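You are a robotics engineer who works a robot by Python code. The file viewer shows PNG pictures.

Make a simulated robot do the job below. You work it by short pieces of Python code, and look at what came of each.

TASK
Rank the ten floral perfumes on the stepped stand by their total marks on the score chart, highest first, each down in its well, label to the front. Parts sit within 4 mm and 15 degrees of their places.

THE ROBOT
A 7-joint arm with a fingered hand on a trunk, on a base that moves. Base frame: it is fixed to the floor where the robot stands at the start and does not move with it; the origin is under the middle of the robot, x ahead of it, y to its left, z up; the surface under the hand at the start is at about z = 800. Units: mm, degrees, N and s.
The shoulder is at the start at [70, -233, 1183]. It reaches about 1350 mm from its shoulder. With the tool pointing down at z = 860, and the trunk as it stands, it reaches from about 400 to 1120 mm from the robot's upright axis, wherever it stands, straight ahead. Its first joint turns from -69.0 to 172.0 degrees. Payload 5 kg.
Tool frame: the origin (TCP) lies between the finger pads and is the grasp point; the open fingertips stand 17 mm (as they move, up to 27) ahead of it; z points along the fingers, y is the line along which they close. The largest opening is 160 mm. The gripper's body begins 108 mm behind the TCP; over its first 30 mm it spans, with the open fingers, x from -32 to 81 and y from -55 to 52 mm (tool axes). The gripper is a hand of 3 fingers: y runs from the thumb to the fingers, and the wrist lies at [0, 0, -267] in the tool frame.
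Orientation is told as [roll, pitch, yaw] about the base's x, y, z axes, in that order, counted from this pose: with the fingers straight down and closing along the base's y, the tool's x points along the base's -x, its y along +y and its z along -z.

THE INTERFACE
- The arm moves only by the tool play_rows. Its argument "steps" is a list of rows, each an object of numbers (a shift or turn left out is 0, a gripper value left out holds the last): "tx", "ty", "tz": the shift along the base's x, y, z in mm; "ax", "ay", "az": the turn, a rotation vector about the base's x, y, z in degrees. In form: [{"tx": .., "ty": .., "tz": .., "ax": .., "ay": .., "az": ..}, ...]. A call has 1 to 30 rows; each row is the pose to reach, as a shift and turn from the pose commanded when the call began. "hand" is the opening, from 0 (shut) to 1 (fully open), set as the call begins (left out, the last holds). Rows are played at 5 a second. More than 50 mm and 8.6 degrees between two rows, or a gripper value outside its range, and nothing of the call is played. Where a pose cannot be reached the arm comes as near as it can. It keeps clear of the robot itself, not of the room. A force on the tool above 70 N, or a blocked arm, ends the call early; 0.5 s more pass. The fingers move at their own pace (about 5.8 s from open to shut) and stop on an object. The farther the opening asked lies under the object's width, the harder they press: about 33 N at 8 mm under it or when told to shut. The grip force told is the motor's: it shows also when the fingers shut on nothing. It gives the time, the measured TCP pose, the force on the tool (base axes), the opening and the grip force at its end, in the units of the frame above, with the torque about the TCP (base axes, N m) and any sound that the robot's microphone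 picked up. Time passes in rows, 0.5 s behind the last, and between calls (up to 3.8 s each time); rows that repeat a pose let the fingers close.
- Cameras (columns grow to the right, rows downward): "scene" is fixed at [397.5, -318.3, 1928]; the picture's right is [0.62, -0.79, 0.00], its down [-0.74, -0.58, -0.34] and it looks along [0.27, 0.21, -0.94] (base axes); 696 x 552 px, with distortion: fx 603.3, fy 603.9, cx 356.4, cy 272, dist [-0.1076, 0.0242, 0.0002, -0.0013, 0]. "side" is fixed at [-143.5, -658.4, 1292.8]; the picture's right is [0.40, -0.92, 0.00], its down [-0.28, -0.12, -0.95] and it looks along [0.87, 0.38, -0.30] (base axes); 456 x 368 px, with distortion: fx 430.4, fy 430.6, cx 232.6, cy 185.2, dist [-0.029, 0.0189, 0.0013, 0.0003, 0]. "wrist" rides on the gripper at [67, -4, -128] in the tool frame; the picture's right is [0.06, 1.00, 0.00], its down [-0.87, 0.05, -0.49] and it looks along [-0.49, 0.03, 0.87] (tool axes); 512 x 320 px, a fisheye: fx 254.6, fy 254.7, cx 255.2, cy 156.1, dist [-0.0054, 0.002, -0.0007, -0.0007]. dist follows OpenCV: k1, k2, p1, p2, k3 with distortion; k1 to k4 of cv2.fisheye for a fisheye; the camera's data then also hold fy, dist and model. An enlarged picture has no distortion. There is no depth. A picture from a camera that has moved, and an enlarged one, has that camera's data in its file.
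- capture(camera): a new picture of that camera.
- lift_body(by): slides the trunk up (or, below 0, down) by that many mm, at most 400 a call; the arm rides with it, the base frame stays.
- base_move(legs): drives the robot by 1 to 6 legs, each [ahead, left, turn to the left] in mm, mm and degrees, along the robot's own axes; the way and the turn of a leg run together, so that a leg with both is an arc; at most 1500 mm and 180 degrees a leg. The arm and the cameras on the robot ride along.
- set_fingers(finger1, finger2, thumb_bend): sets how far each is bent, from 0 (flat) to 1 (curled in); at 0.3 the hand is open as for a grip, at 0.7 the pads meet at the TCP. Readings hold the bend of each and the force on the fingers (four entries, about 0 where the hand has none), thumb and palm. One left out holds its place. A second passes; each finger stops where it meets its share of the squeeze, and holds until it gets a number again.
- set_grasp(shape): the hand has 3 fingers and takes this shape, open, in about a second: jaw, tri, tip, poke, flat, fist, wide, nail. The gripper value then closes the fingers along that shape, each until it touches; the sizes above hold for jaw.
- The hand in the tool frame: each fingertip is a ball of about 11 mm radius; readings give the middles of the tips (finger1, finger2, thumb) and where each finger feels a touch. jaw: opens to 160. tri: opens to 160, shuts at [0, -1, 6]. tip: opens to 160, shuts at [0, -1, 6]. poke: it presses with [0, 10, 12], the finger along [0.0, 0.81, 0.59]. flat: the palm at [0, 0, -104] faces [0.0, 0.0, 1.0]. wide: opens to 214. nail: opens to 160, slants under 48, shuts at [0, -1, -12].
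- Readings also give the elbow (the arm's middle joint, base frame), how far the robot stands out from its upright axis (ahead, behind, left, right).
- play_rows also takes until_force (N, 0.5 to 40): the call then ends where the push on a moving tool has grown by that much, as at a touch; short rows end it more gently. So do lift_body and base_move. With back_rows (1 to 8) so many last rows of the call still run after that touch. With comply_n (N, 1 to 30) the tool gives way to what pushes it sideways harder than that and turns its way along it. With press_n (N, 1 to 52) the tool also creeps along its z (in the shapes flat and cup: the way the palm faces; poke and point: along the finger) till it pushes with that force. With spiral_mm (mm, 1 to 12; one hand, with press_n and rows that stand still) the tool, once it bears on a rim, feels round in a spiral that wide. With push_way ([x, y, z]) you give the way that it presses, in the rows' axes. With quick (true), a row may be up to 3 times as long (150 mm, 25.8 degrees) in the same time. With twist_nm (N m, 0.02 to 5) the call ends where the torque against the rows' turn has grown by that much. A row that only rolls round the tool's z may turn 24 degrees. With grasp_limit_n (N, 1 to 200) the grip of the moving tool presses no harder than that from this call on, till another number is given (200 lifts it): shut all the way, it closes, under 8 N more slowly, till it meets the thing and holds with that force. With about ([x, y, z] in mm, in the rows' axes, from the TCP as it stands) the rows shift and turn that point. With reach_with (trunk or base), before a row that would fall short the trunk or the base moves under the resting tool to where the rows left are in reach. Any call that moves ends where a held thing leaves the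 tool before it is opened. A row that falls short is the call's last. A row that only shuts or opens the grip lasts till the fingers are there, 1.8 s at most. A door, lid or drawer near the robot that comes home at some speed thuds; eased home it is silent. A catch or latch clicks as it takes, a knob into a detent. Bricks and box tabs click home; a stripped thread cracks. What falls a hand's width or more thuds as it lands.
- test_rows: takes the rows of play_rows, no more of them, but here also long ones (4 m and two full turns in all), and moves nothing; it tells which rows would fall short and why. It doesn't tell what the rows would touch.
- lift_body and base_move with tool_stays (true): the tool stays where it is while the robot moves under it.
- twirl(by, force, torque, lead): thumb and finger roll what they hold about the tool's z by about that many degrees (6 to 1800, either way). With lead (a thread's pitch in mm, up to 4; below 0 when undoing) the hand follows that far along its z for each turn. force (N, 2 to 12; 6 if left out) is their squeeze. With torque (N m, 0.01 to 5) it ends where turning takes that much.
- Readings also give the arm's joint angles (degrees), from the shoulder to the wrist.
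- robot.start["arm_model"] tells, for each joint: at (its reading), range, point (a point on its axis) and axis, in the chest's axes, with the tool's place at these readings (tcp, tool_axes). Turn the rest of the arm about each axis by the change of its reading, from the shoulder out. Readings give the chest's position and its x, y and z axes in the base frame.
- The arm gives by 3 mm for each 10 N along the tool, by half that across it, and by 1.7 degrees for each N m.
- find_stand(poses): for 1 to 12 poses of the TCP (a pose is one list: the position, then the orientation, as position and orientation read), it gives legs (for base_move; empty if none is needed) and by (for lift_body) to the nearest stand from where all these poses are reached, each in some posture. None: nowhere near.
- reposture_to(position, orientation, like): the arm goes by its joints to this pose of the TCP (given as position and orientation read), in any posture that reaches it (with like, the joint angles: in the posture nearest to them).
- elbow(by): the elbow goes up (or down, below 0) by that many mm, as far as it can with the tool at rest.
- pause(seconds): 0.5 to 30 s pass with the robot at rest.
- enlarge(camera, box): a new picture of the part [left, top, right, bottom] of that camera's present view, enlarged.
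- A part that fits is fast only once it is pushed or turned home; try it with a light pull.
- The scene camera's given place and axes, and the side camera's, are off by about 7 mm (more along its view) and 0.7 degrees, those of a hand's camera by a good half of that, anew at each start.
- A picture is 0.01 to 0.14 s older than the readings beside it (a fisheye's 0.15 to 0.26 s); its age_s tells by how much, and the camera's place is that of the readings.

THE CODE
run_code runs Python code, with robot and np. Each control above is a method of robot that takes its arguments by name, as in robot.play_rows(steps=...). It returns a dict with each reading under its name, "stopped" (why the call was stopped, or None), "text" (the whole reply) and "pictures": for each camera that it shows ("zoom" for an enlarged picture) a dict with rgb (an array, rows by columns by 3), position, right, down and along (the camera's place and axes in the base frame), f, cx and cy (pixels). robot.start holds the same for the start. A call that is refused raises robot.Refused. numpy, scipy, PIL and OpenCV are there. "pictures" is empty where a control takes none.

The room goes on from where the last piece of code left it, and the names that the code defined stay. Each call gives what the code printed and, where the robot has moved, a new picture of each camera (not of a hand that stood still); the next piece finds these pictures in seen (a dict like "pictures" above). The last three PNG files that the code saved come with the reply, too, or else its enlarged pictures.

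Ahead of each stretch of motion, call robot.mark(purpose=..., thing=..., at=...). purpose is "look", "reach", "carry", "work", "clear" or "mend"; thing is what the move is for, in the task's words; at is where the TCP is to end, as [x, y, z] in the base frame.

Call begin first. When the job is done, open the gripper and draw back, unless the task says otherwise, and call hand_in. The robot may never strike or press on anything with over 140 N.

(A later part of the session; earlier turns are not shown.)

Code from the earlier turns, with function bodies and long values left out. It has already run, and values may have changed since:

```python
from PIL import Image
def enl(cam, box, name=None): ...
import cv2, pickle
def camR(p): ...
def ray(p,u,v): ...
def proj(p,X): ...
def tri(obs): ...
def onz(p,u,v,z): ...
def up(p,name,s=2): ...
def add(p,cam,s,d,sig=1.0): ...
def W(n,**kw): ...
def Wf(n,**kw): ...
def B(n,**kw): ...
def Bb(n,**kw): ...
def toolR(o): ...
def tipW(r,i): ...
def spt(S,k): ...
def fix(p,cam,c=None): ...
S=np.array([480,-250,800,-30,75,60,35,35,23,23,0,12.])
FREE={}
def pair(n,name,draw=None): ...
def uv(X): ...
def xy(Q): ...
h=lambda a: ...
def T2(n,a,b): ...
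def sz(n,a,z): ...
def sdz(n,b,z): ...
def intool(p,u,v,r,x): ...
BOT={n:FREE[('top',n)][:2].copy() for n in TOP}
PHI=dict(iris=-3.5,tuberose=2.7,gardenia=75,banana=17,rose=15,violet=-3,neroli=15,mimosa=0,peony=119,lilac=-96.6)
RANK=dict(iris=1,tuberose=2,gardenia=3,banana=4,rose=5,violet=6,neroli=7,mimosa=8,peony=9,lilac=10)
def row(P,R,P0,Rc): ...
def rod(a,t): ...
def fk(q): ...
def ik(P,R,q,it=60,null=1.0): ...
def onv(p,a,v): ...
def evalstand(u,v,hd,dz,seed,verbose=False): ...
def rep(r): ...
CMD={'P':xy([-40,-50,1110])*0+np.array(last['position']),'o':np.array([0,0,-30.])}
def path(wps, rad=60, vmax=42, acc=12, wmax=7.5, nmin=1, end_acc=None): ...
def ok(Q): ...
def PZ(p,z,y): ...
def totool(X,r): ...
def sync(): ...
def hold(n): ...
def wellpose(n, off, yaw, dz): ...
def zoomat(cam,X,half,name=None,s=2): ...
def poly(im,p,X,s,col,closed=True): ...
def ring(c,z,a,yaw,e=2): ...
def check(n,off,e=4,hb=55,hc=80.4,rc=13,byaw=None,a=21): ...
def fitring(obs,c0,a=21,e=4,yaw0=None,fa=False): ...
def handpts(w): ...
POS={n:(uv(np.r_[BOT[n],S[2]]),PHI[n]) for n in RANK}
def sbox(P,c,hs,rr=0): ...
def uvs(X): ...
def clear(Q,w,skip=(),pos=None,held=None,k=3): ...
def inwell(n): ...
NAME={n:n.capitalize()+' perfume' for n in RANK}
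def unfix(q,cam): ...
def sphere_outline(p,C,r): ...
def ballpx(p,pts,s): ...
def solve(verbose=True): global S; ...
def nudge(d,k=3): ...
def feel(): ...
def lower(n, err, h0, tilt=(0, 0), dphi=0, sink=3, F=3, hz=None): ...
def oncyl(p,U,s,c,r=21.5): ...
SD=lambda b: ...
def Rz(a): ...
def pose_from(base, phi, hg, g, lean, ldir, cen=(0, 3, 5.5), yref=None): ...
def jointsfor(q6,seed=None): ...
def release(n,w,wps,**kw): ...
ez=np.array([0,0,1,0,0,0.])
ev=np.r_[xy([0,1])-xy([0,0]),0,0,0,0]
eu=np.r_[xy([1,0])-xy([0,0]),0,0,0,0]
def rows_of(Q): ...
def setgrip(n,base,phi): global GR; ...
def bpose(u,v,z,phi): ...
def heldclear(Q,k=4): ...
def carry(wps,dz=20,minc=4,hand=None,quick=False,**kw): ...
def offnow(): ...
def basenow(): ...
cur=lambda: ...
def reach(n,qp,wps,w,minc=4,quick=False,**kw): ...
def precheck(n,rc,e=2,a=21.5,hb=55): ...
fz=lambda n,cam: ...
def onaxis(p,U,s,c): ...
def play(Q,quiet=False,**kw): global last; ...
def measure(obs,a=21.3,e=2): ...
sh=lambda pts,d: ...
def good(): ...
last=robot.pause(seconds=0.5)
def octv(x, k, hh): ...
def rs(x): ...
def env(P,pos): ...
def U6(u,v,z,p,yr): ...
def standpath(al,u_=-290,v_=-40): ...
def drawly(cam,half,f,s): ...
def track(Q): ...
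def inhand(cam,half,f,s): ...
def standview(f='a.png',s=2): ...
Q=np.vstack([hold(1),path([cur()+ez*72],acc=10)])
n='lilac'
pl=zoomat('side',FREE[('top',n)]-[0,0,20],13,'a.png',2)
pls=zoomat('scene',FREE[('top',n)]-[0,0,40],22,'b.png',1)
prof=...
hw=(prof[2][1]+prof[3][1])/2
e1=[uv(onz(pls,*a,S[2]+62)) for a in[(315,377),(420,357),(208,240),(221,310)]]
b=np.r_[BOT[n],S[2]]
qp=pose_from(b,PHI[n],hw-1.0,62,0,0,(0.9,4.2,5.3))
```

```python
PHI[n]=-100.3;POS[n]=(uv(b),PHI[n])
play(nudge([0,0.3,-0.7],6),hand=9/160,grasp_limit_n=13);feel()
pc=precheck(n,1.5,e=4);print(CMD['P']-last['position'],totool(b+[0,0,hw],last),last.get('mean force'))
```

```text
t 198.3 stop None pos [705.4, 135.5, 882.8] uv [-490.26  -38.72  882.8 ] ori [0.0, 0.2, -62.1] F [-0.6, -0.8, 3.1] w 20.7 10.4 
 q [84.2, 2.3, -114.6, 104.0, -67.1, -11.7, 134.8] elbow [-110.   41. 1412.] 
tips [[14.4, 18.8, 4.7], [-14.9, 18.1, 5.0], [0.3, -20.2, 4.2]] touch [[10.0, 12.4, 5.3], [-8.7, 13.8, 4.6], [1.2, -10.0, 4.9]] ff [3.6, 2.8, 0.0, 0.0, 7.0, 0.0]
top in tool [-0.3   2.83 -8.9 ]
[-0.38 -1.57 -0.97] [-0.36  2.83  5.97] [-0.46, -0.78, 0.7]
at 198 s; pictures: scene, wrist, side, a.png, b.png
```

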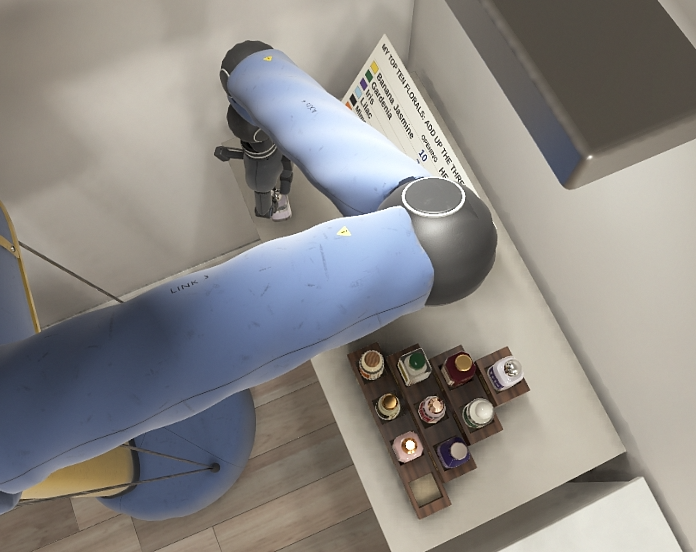

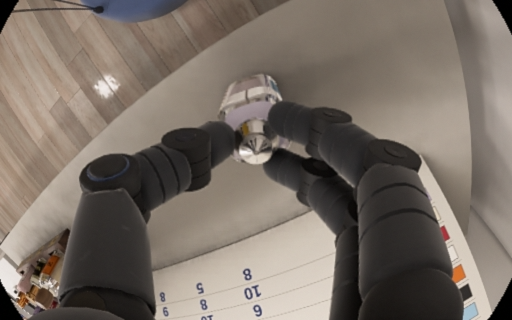

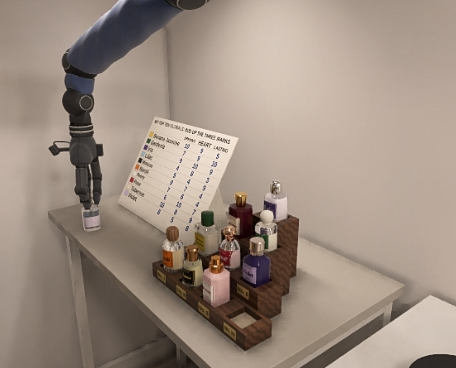

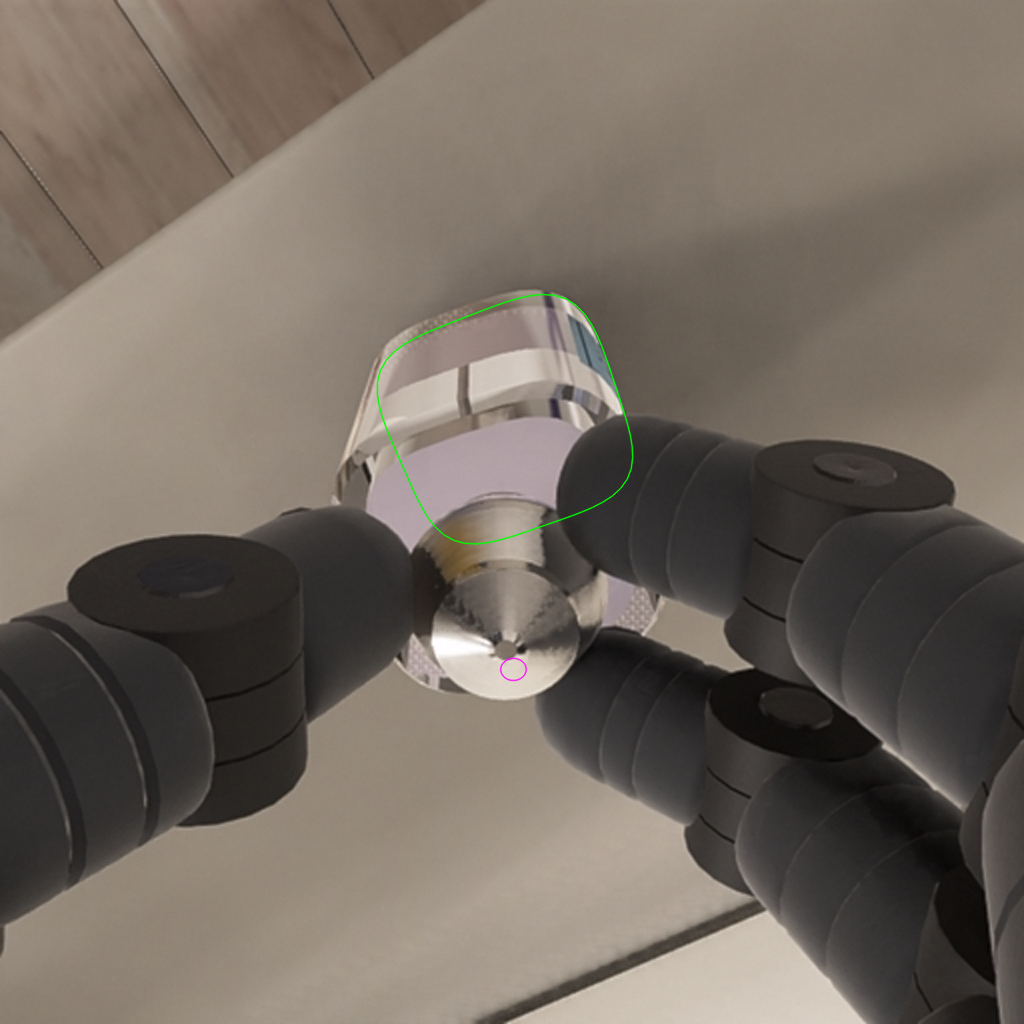

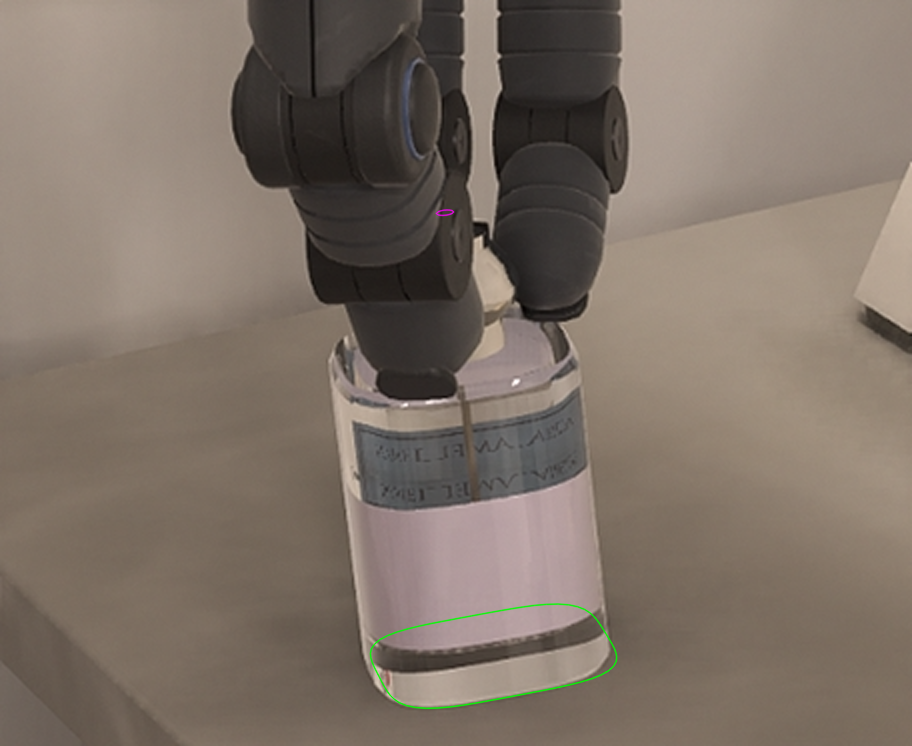

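```python
X=np.array(last['position'])+[0,0,-15]
zoomat('wrist',X,70,'a.png',2)
zoomat('side',X,25,'b.png',2)
```

```text
at 198 s; pictures: a.png, b.png
```

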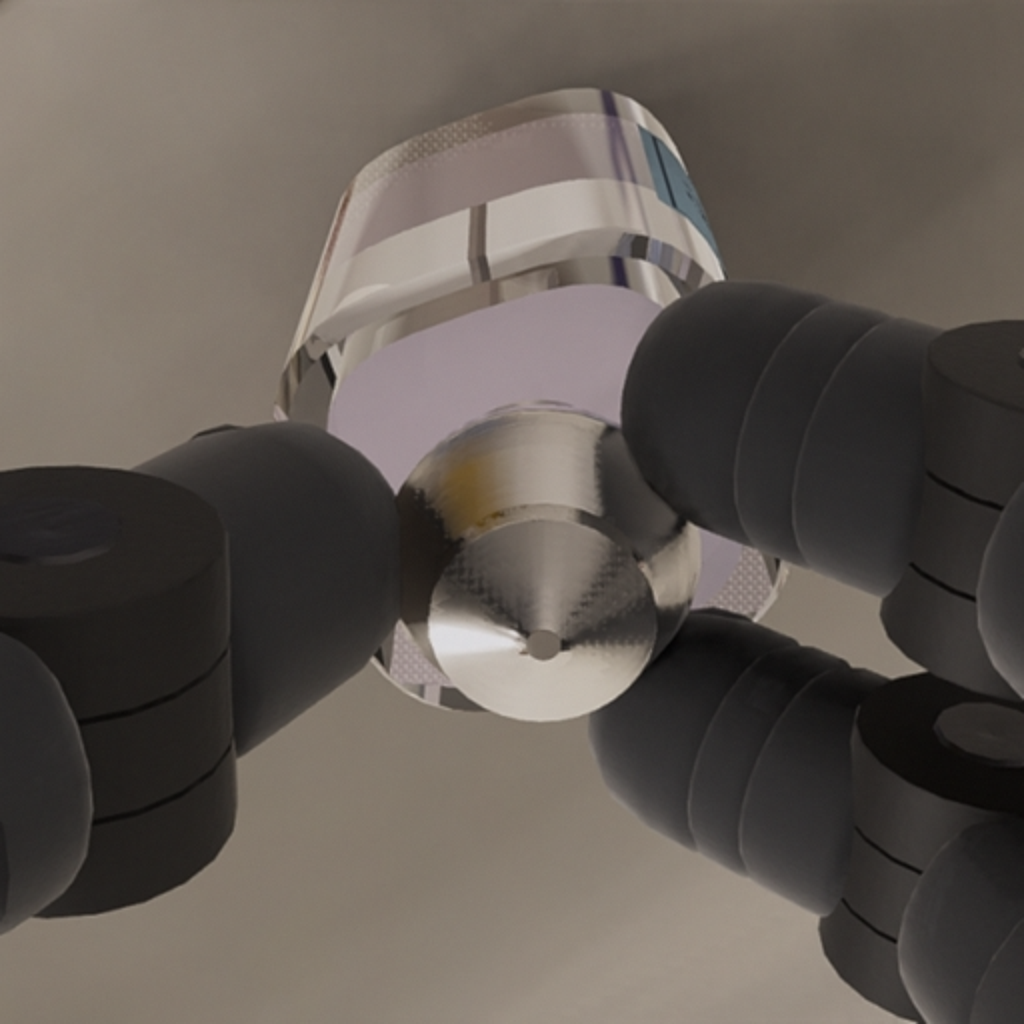

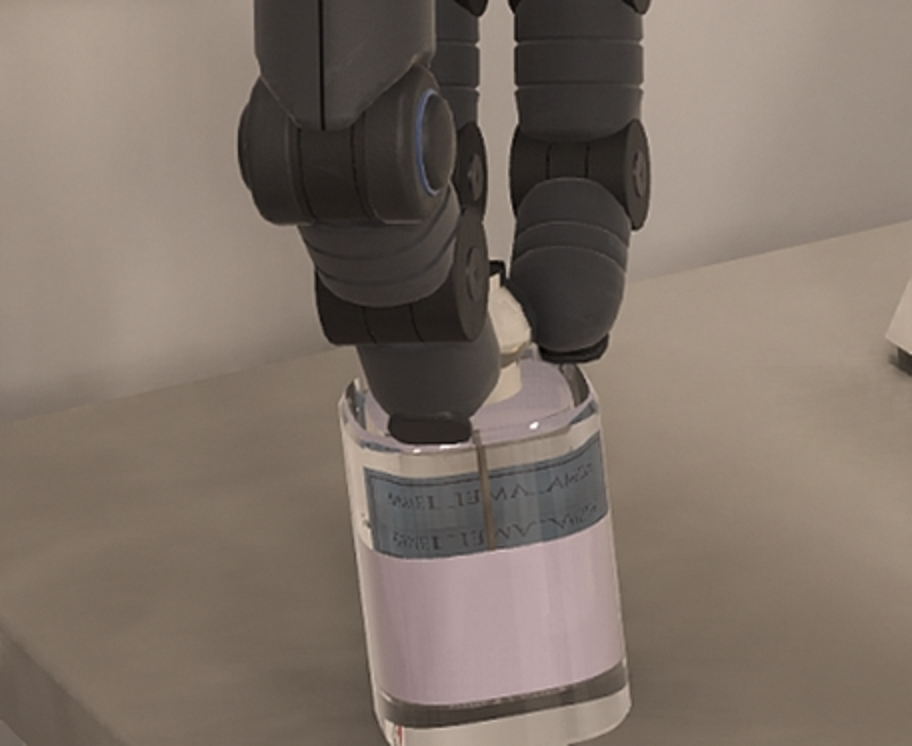

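```python
R_=toolR(last['orientation'])
setgrip(n,b+R_@np.array([0,-1.5,0]),PHI[n])
print(offnow())
w10=uv(spt(S,('f',10,'C')))
robot.mark(purpose='carry',thing=NAME[n],at=[float(a) for a in bpose(*w10,0)[:3]])
Q=np.array([cur()+ez*z for z in (2,6,10,12)])
play(Q);feel()
zoomat('wrist',np.array(last['position'])+[0,0,-15],70,'a.png',2)
zoomat('side',np.array(last['position'])+[0,0,-35],30,'b.png',2)
```

```text
[-0.62  1.33 82.62]
t 199.4 stop None pos [705.6, 134.1, 893.2] uv [-489.12  -37.89  893.2 ] ori [0.0, 0.1, -62.1] F [0.0, 0.1, -2.1] w 20.0 13.0 
 q [85.0, 2.5, -114.3, 104.9, -67.5, -11.2, 135.4] elbow [-109.   44. 1420.] 
tips [[14.4, 18.8, 4.7], [-15.1, 17.9, 5.9], [0.8, -18.7, 3.9]] touch [[11.0, 11.7, 5.2], [-8.4, 12.6, 4.8], [0.6, -10.7, 5.6]] ff [5.7, 4.0, 0.0, 0.1, 8.7, 0.1]
at 199 s; pictures: scene, wrist, side, a.png, b.png
```

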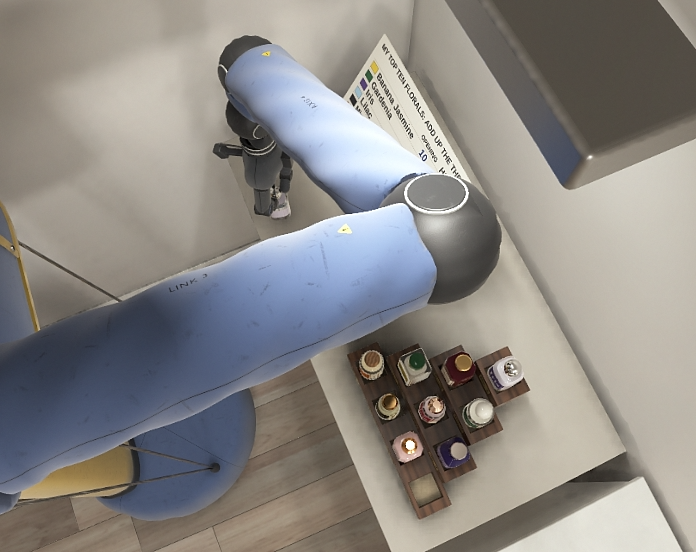

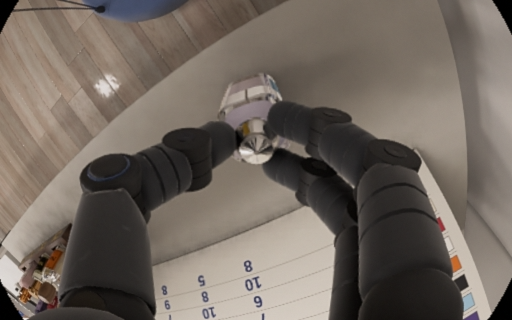

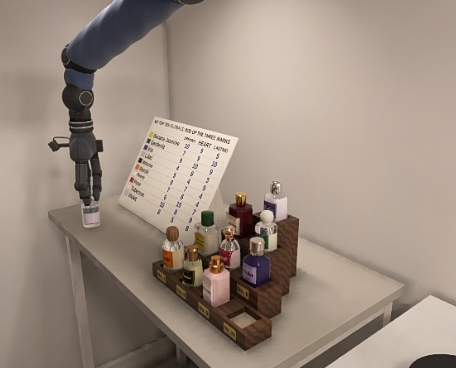

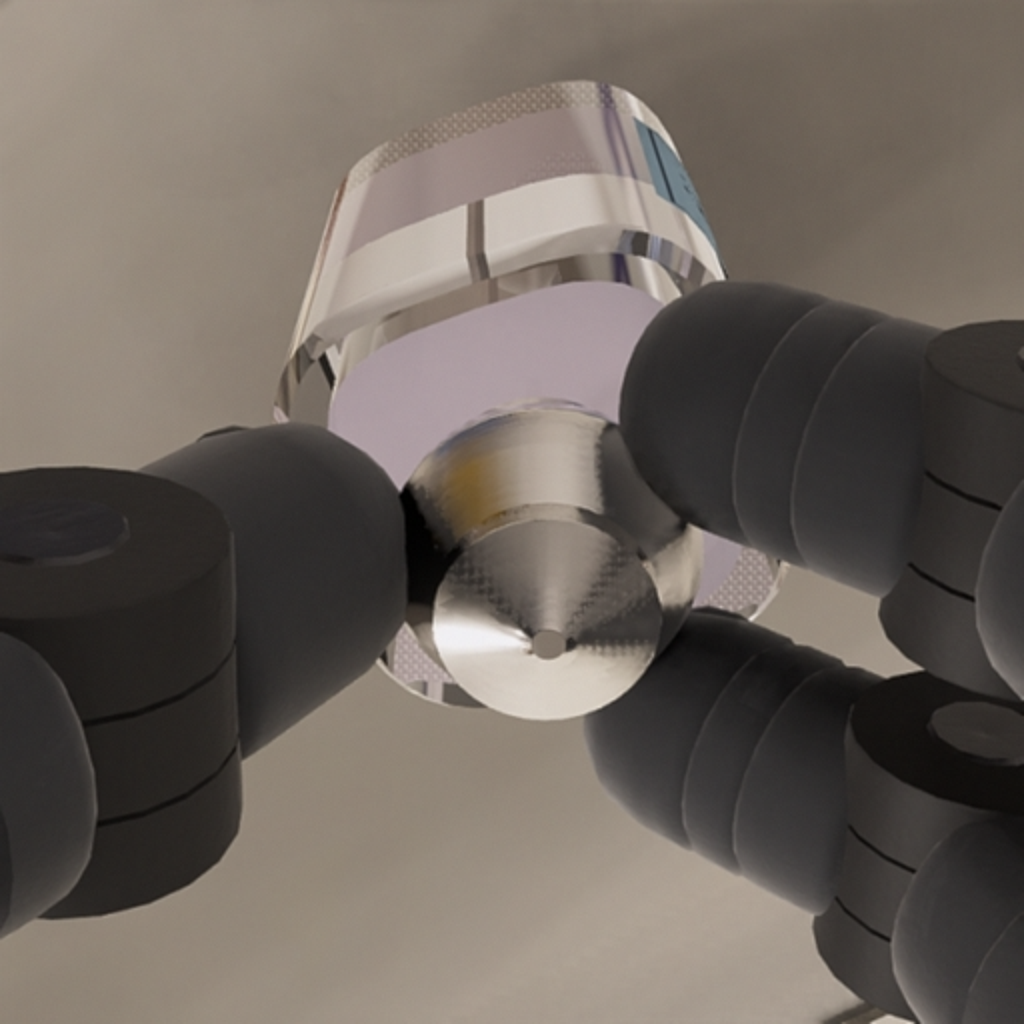

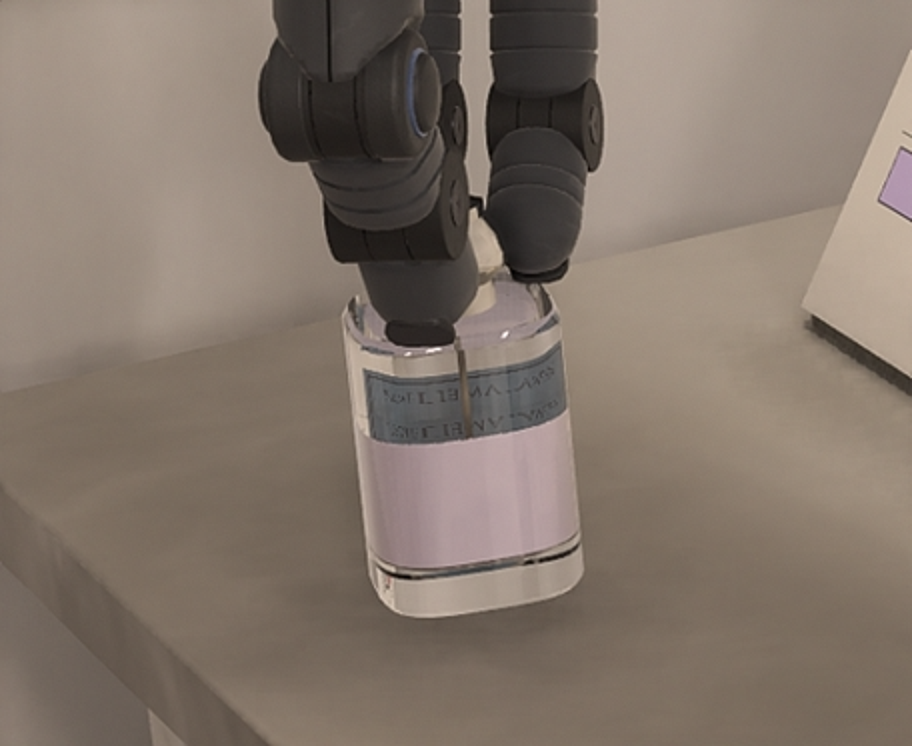

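```python
zoomat('wrist',np.array(last['position'])+[0,0,-15],70,'d.png',2)
A=np.array(Image.open('a.png').convert('L')).astype(np.float32)[500:730,420:680];B=np.array(Image.open('d.png').convert('L')).astype(np.float32)[500:730,420:680]
sh=cv2.phaseCorrelate(A,B);print('cap shift px',sh)
if np.hypot(*sh[0])<3:
    if carry([(-470,-38,832,-96),(-190,-60,872,-22),(100,-60,872,0),(117,0,862,0)],rad=[20,100,40,14],vmax=40,acc=10):
        if not last['stopped']:
            ck=check(n,offnow(),e=4,hb=63,hc=88,rc=8.8,a=21.5)
```

```text
cap shift px ((-0.0031885867090579723, -0.002424904484271906), 1.0362553349247685)
26 [('violet', 23.2), ('neroli', 28.4), ('peony', 28.8), ('mimosa', 37.5)] [('step0', 7.9), ('step1', 8.9), ('neroli', 13.8), ('mimosa', 14.9)]
t 205.4 stop None pos [456.1, -421.6, 921.2] uv [118.77   1.15 921.2 ] ori [0.2, 0.6, 38.3] F [-0.1, -0.1, -2.6] w 20.1 12.7 
 q [92.5, 64.7, -121.4, 114.7, -63.5, -11.1, -19.2] elbow [ 394. -246. 1484.] 
tips [[14.4, 18.8, 4.7], [-15.1, 17.9, 5.9], [0.8, -18.7, 3.9]] touch [[10.1, 11.8, 4.8], [-8.2, 13.5, 5.3], [1.2, -9.9, 4.6]] ff [5.7, 4.2, 0.0, 0.0, 8.9, 0.0]
base vs well floor [ 1.33 -0.43 19.3 ]
at 205 s; pictures: scene, wrist, side, a.png, b.png, c.png
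```

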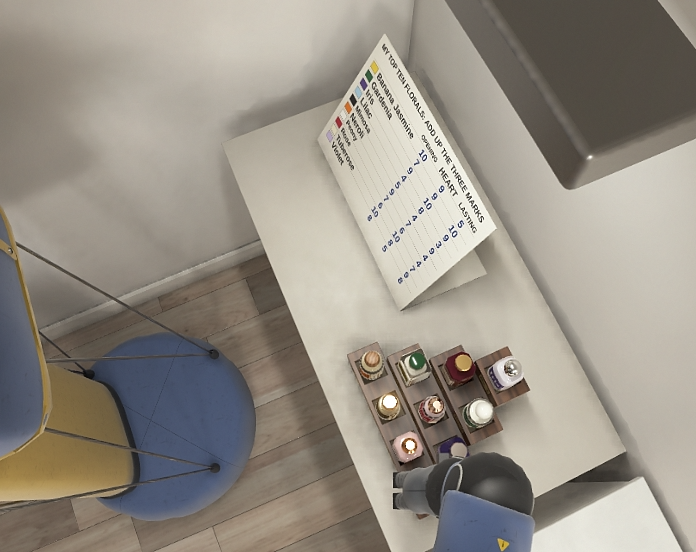

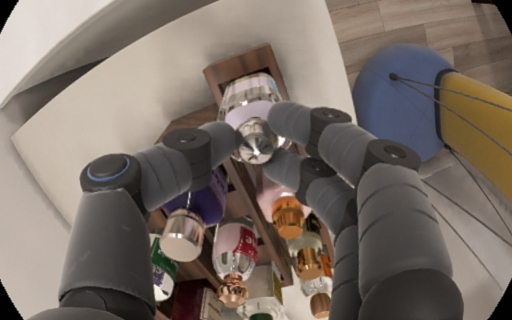

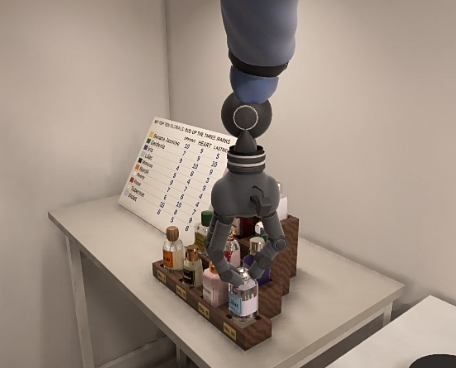

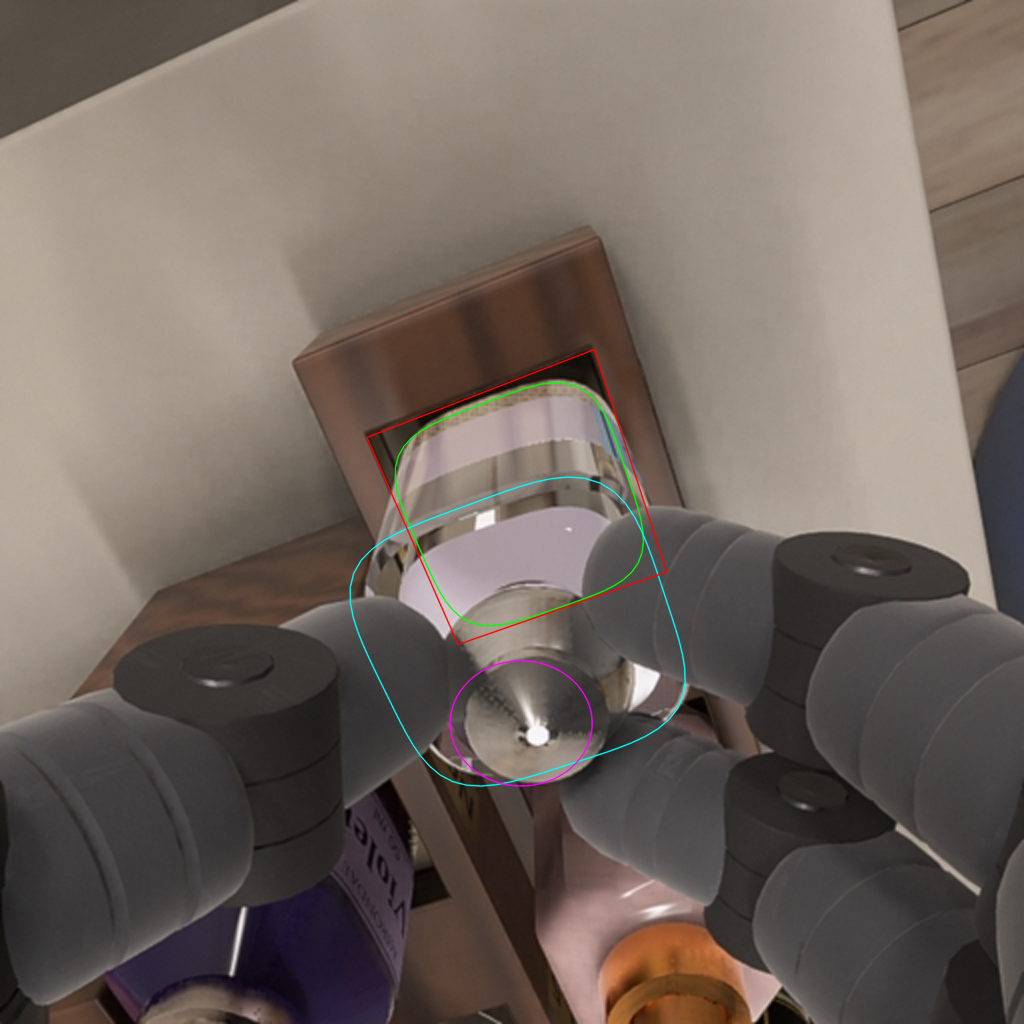

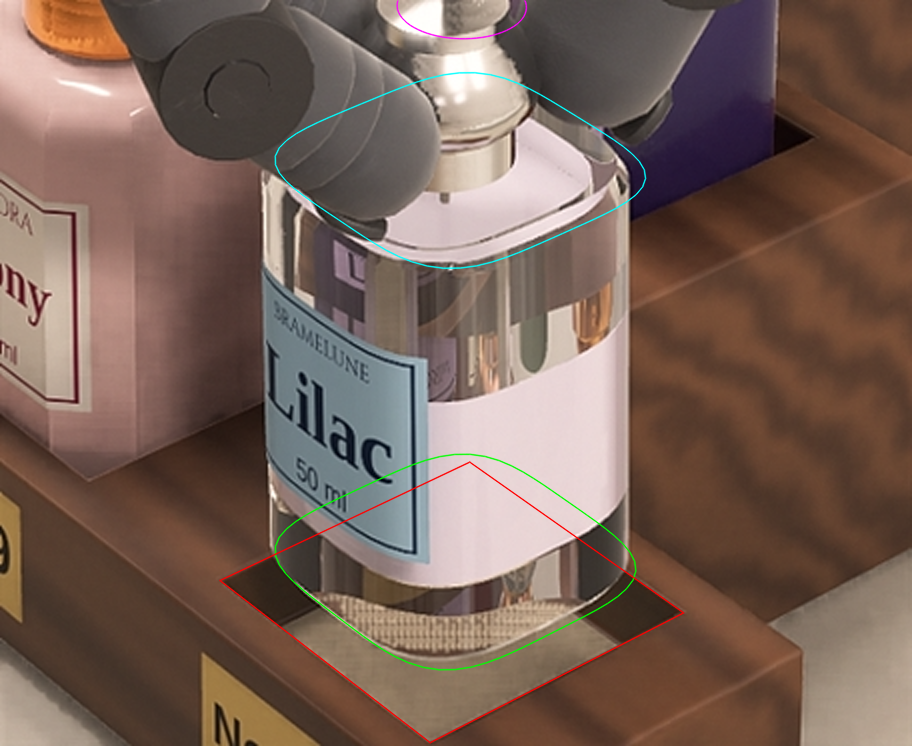

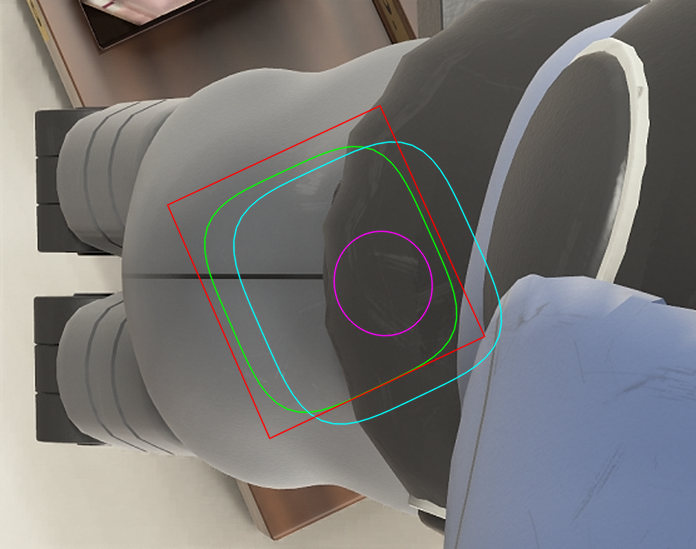

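```python
r=lower(n,(1.1,-0.8),19.7,tilt=(-0.5,-0.3))
ck=check(n,offnow(),e=4,hb=63,hc=88,rc=8.8,a=21.5)
```

```text
t 207.9 stop stopped in row 9: the force on the tool changed by as much as was asked; the commanded pose now lies on the row's line, as far along as the tool got pos [458.5, -419.9, 902.4] uv [116.15   2.48 902.4 ] ori [0.2, 0.1, 38.3] F [0.8, -0.4, -0.3] w 20.1 13.2 
 q [90.5, 64.3, -121.2, 113.3, -61.5, -11.7, -20.3] elbow [ 394. -246. 1472.] 
base height over floor 0.9202971816429226 xy err [-2.24  0.1 ]
tips [[14.4, 18.8, 4.7], [-15.1, 17.9, 5.9], [0.8, -18.7, 3.9]] touch [[9.5, 12.0, 5.6], [-7.7, 12.8, 4.2], [0.7, -10.0, 5.2]] ff [6.6, 4.4, 0.1, 0.0, 9.8, 0.0]
base vs well floor [-1.95  1.19  0.5 ]
at 208 s; pictures: scene, wrist, side, a.png, b.png, c.png
```

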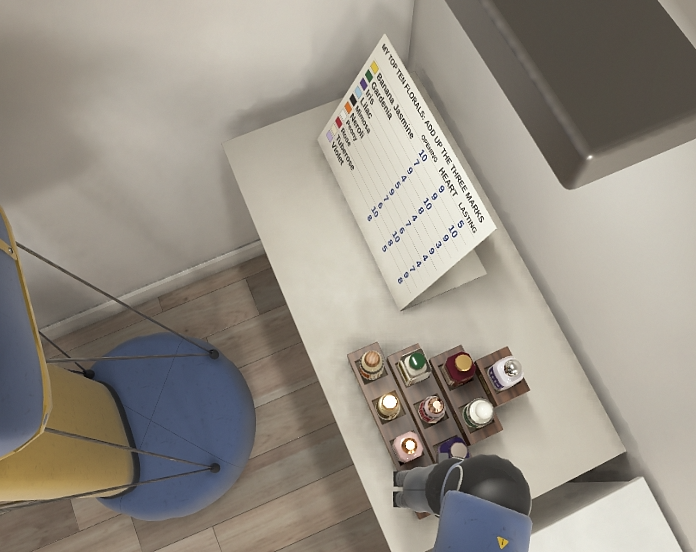

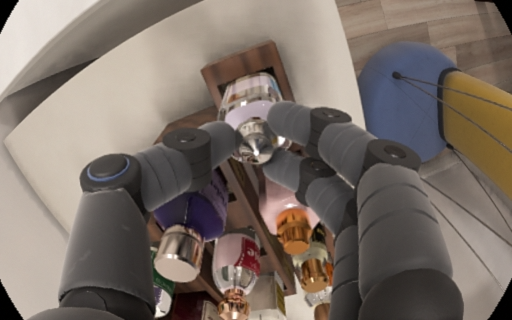

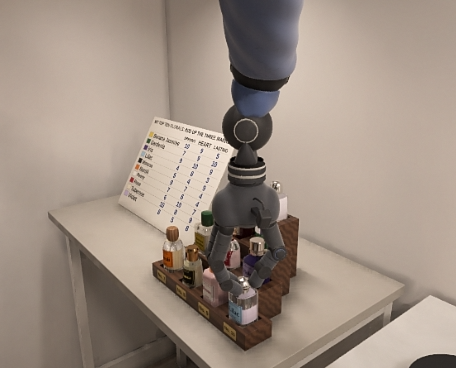

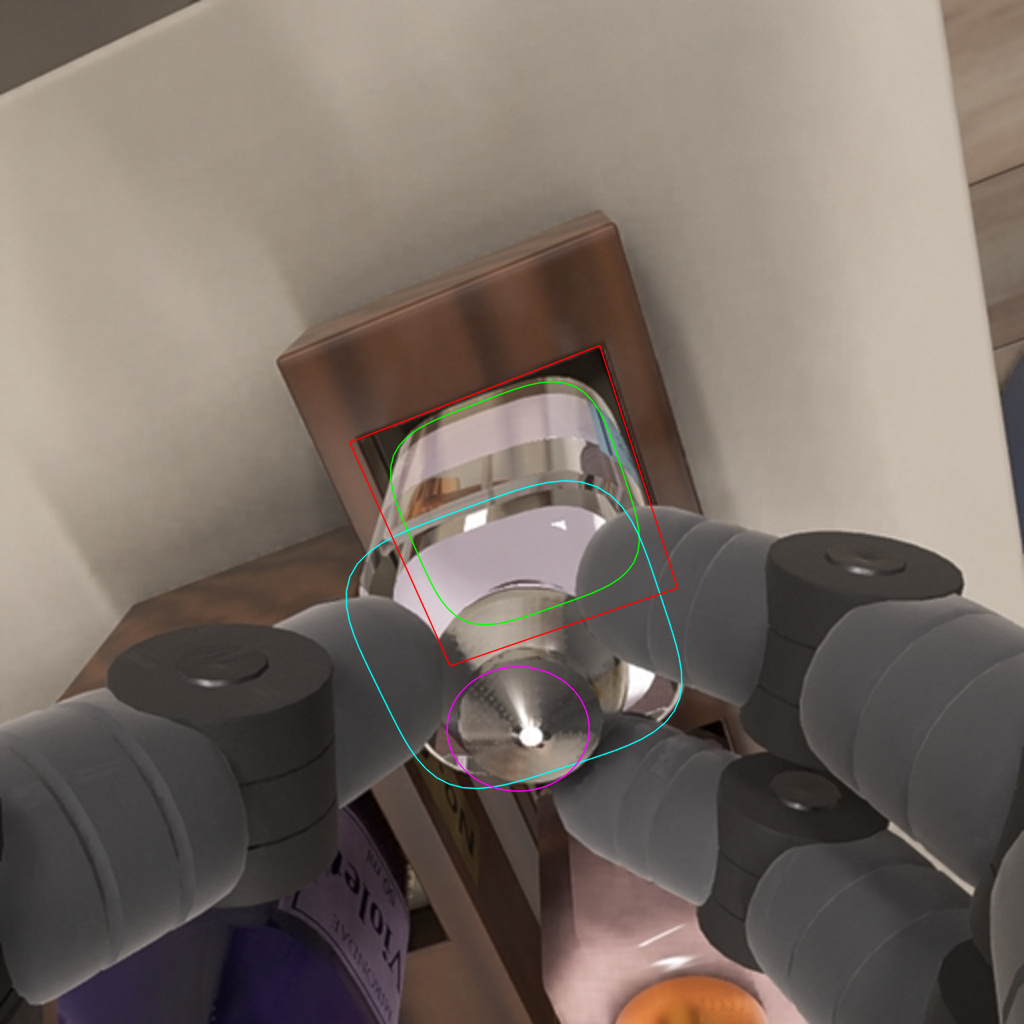

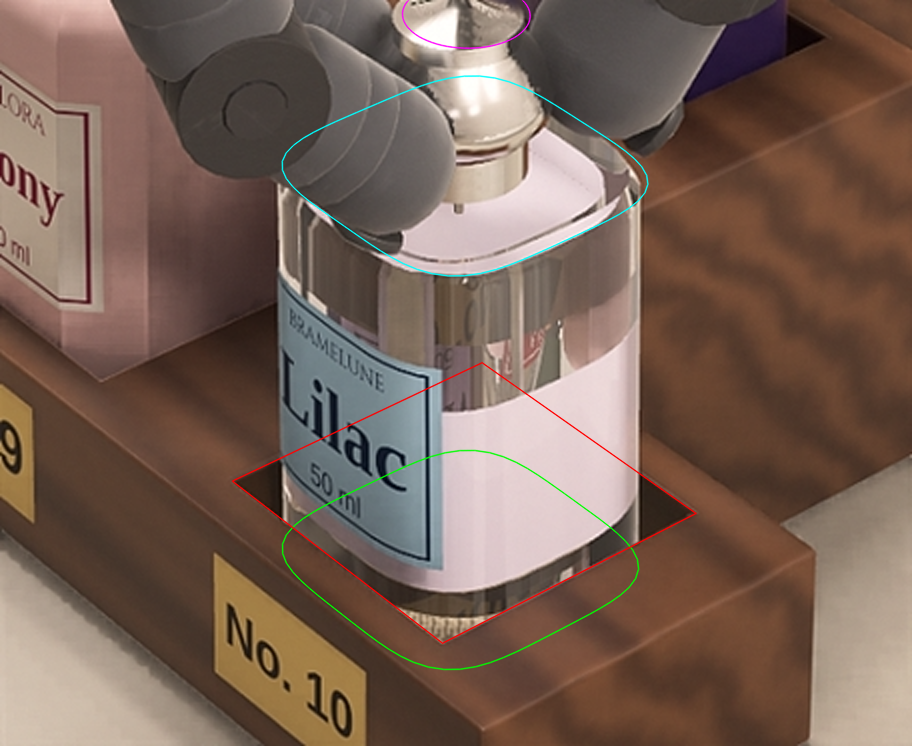

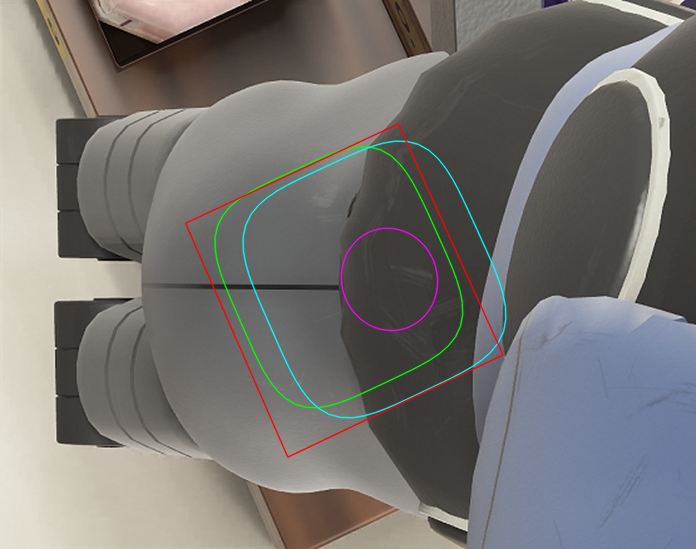

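```python
c0=cur();end=np.r_[xy([155,-150,1090]),0,0,c0[5]]
wps=[c0+ez*85,end]
Qt=np.vstack([hold(1),path(wps,rad=35,vmax=40,acc=8)]);print(len(Qt),ok(Qt))
if ok(Qt):
    release('lilac',34,wps,rad=35,vmax=40,acc=8)
    standview('a.png',2)
    up(enl('side',[140,170,310,355]),'b.png',3)
```

```text
13 True
clear 13 [('violet', 17.1), ('step1', 19.6), ('peony', 22.3)]
t 211.6 stop None pos [306.4, -381.2, 1090.6] uv [ 152.99 -150.08 1090.6 ] ori [0.0, 0.0, 38.5] F [0.7, -0.3, 0.5] w 33.0 0.0 
 q [106.4, 85.5, -113.4, 137.5, -84.5, -4.4, -14.9] elbow [ 458. -436. 1496.]
at 212 s; pictures: scene, wrist, side, a.png, b.png
```

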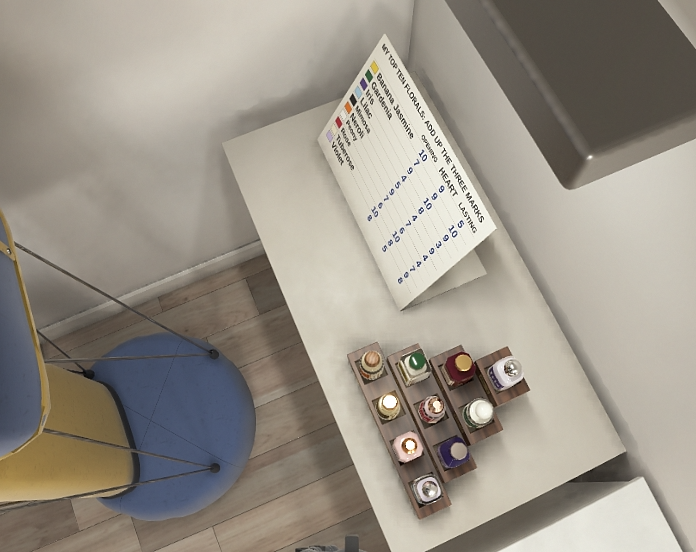

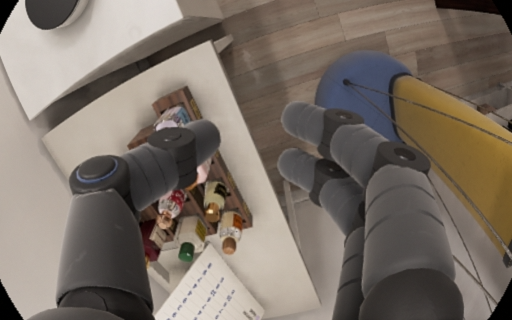

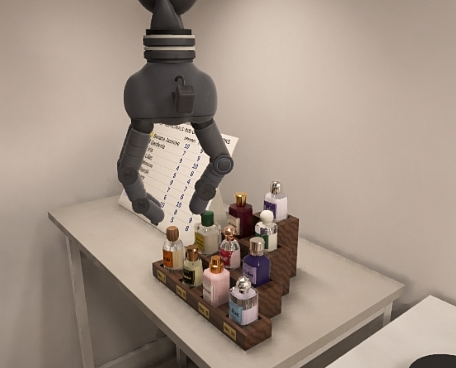

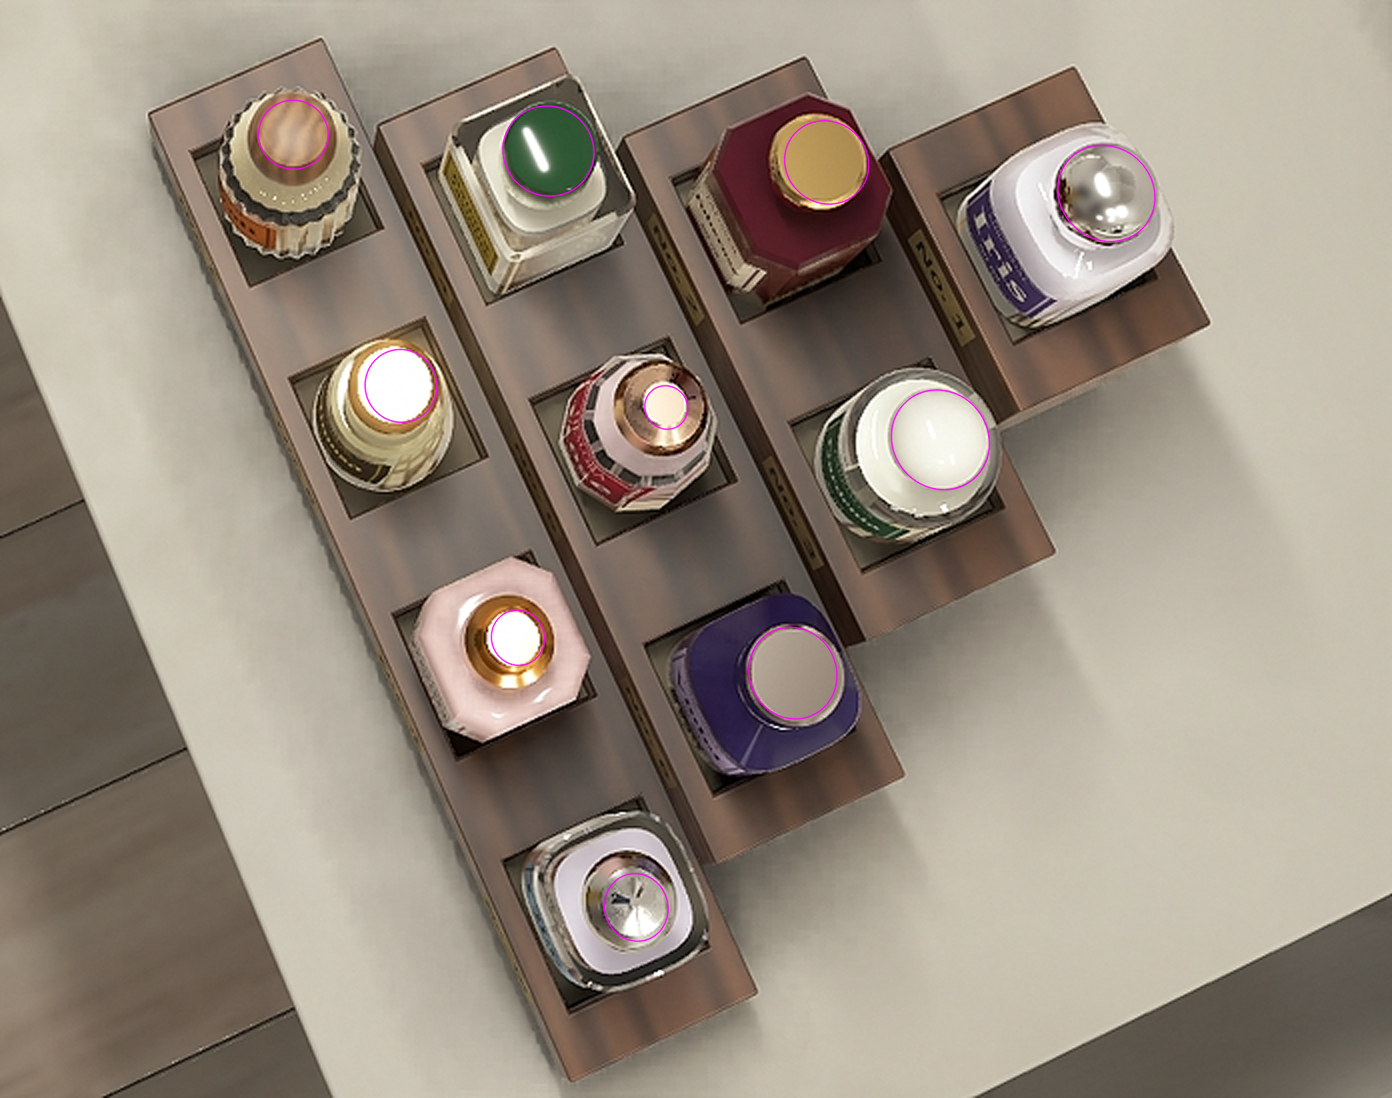

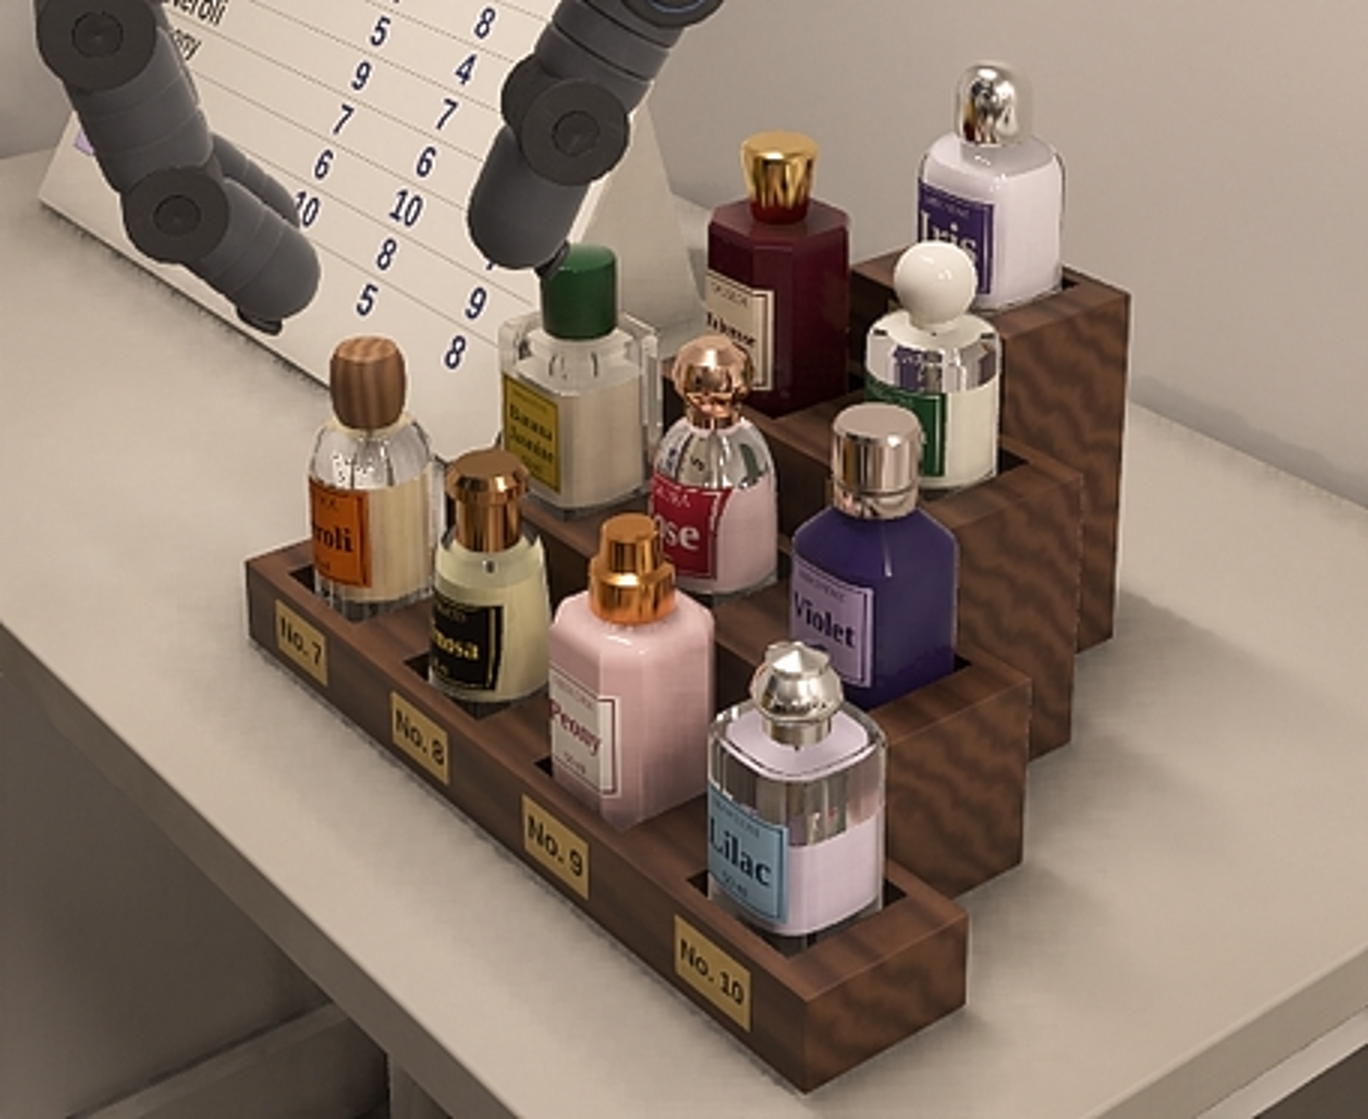

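```python
p=enl('scene',[305,30,505,315]);Image.fromarray(p['rgb']).resize((p['rgb'].shape[1]*2,p['rgb'].shape[0]*2),Image.BICUBIC).rotate(61,expand=True,resample=Image.BICUBIC).save('a.png')
# unwrap the round bottles: columns are the angle from the front
rows=[]
for m_,r_ in (('gardenia',21),('rose',19.5),('neroli',19.5),('mimosa',18.5)):
    w=spt(S,('f',RANK[m_],'C'));wu=uv(w)
    p=zoomat('scene',w+[0,0,40],26)
    th=np.radians(np.linspace(-90,90,721));hs=np.linspace(60,0,200)
    X=np.array([[xy([wu[0]+r_*np.sin(t),wu[1]-r_*np.cos(t),0]) for t in th]]*len(hs));X[:,:,2]=w[2]+hs[:,None]
    c=proj(p,X.reshape(-1,3)).reshape(len(hs),len(th),2).astype(np.float32)
    im=cv2.remap(np.ascontiguousarray(p['rgb']),c[...,0],c[...,1],cv2.INTER_CUBIC)
    for a in range(-75,76,15):
        x=int((a+90)*4);cv2.line(im,(x,0),(x,200 if a==0 else 18),(255,0,255),1);cv2.putText(im,str(a),(x-10,32),0,.4,(0,255,255),1)
    rows.append(im)
Image.fromarray(np.vstack(rows)).save('b.png')
a0=robot.start['pictures']['scene']['rgb'];a1=robot.capture(camera='scene')['pictures']['scene']['rgb']
Image.fromarray(np.hstack([a0,a1])).save('c.png')
```

```text
at 212 s; pictures: a.png, b.png, c.png
```

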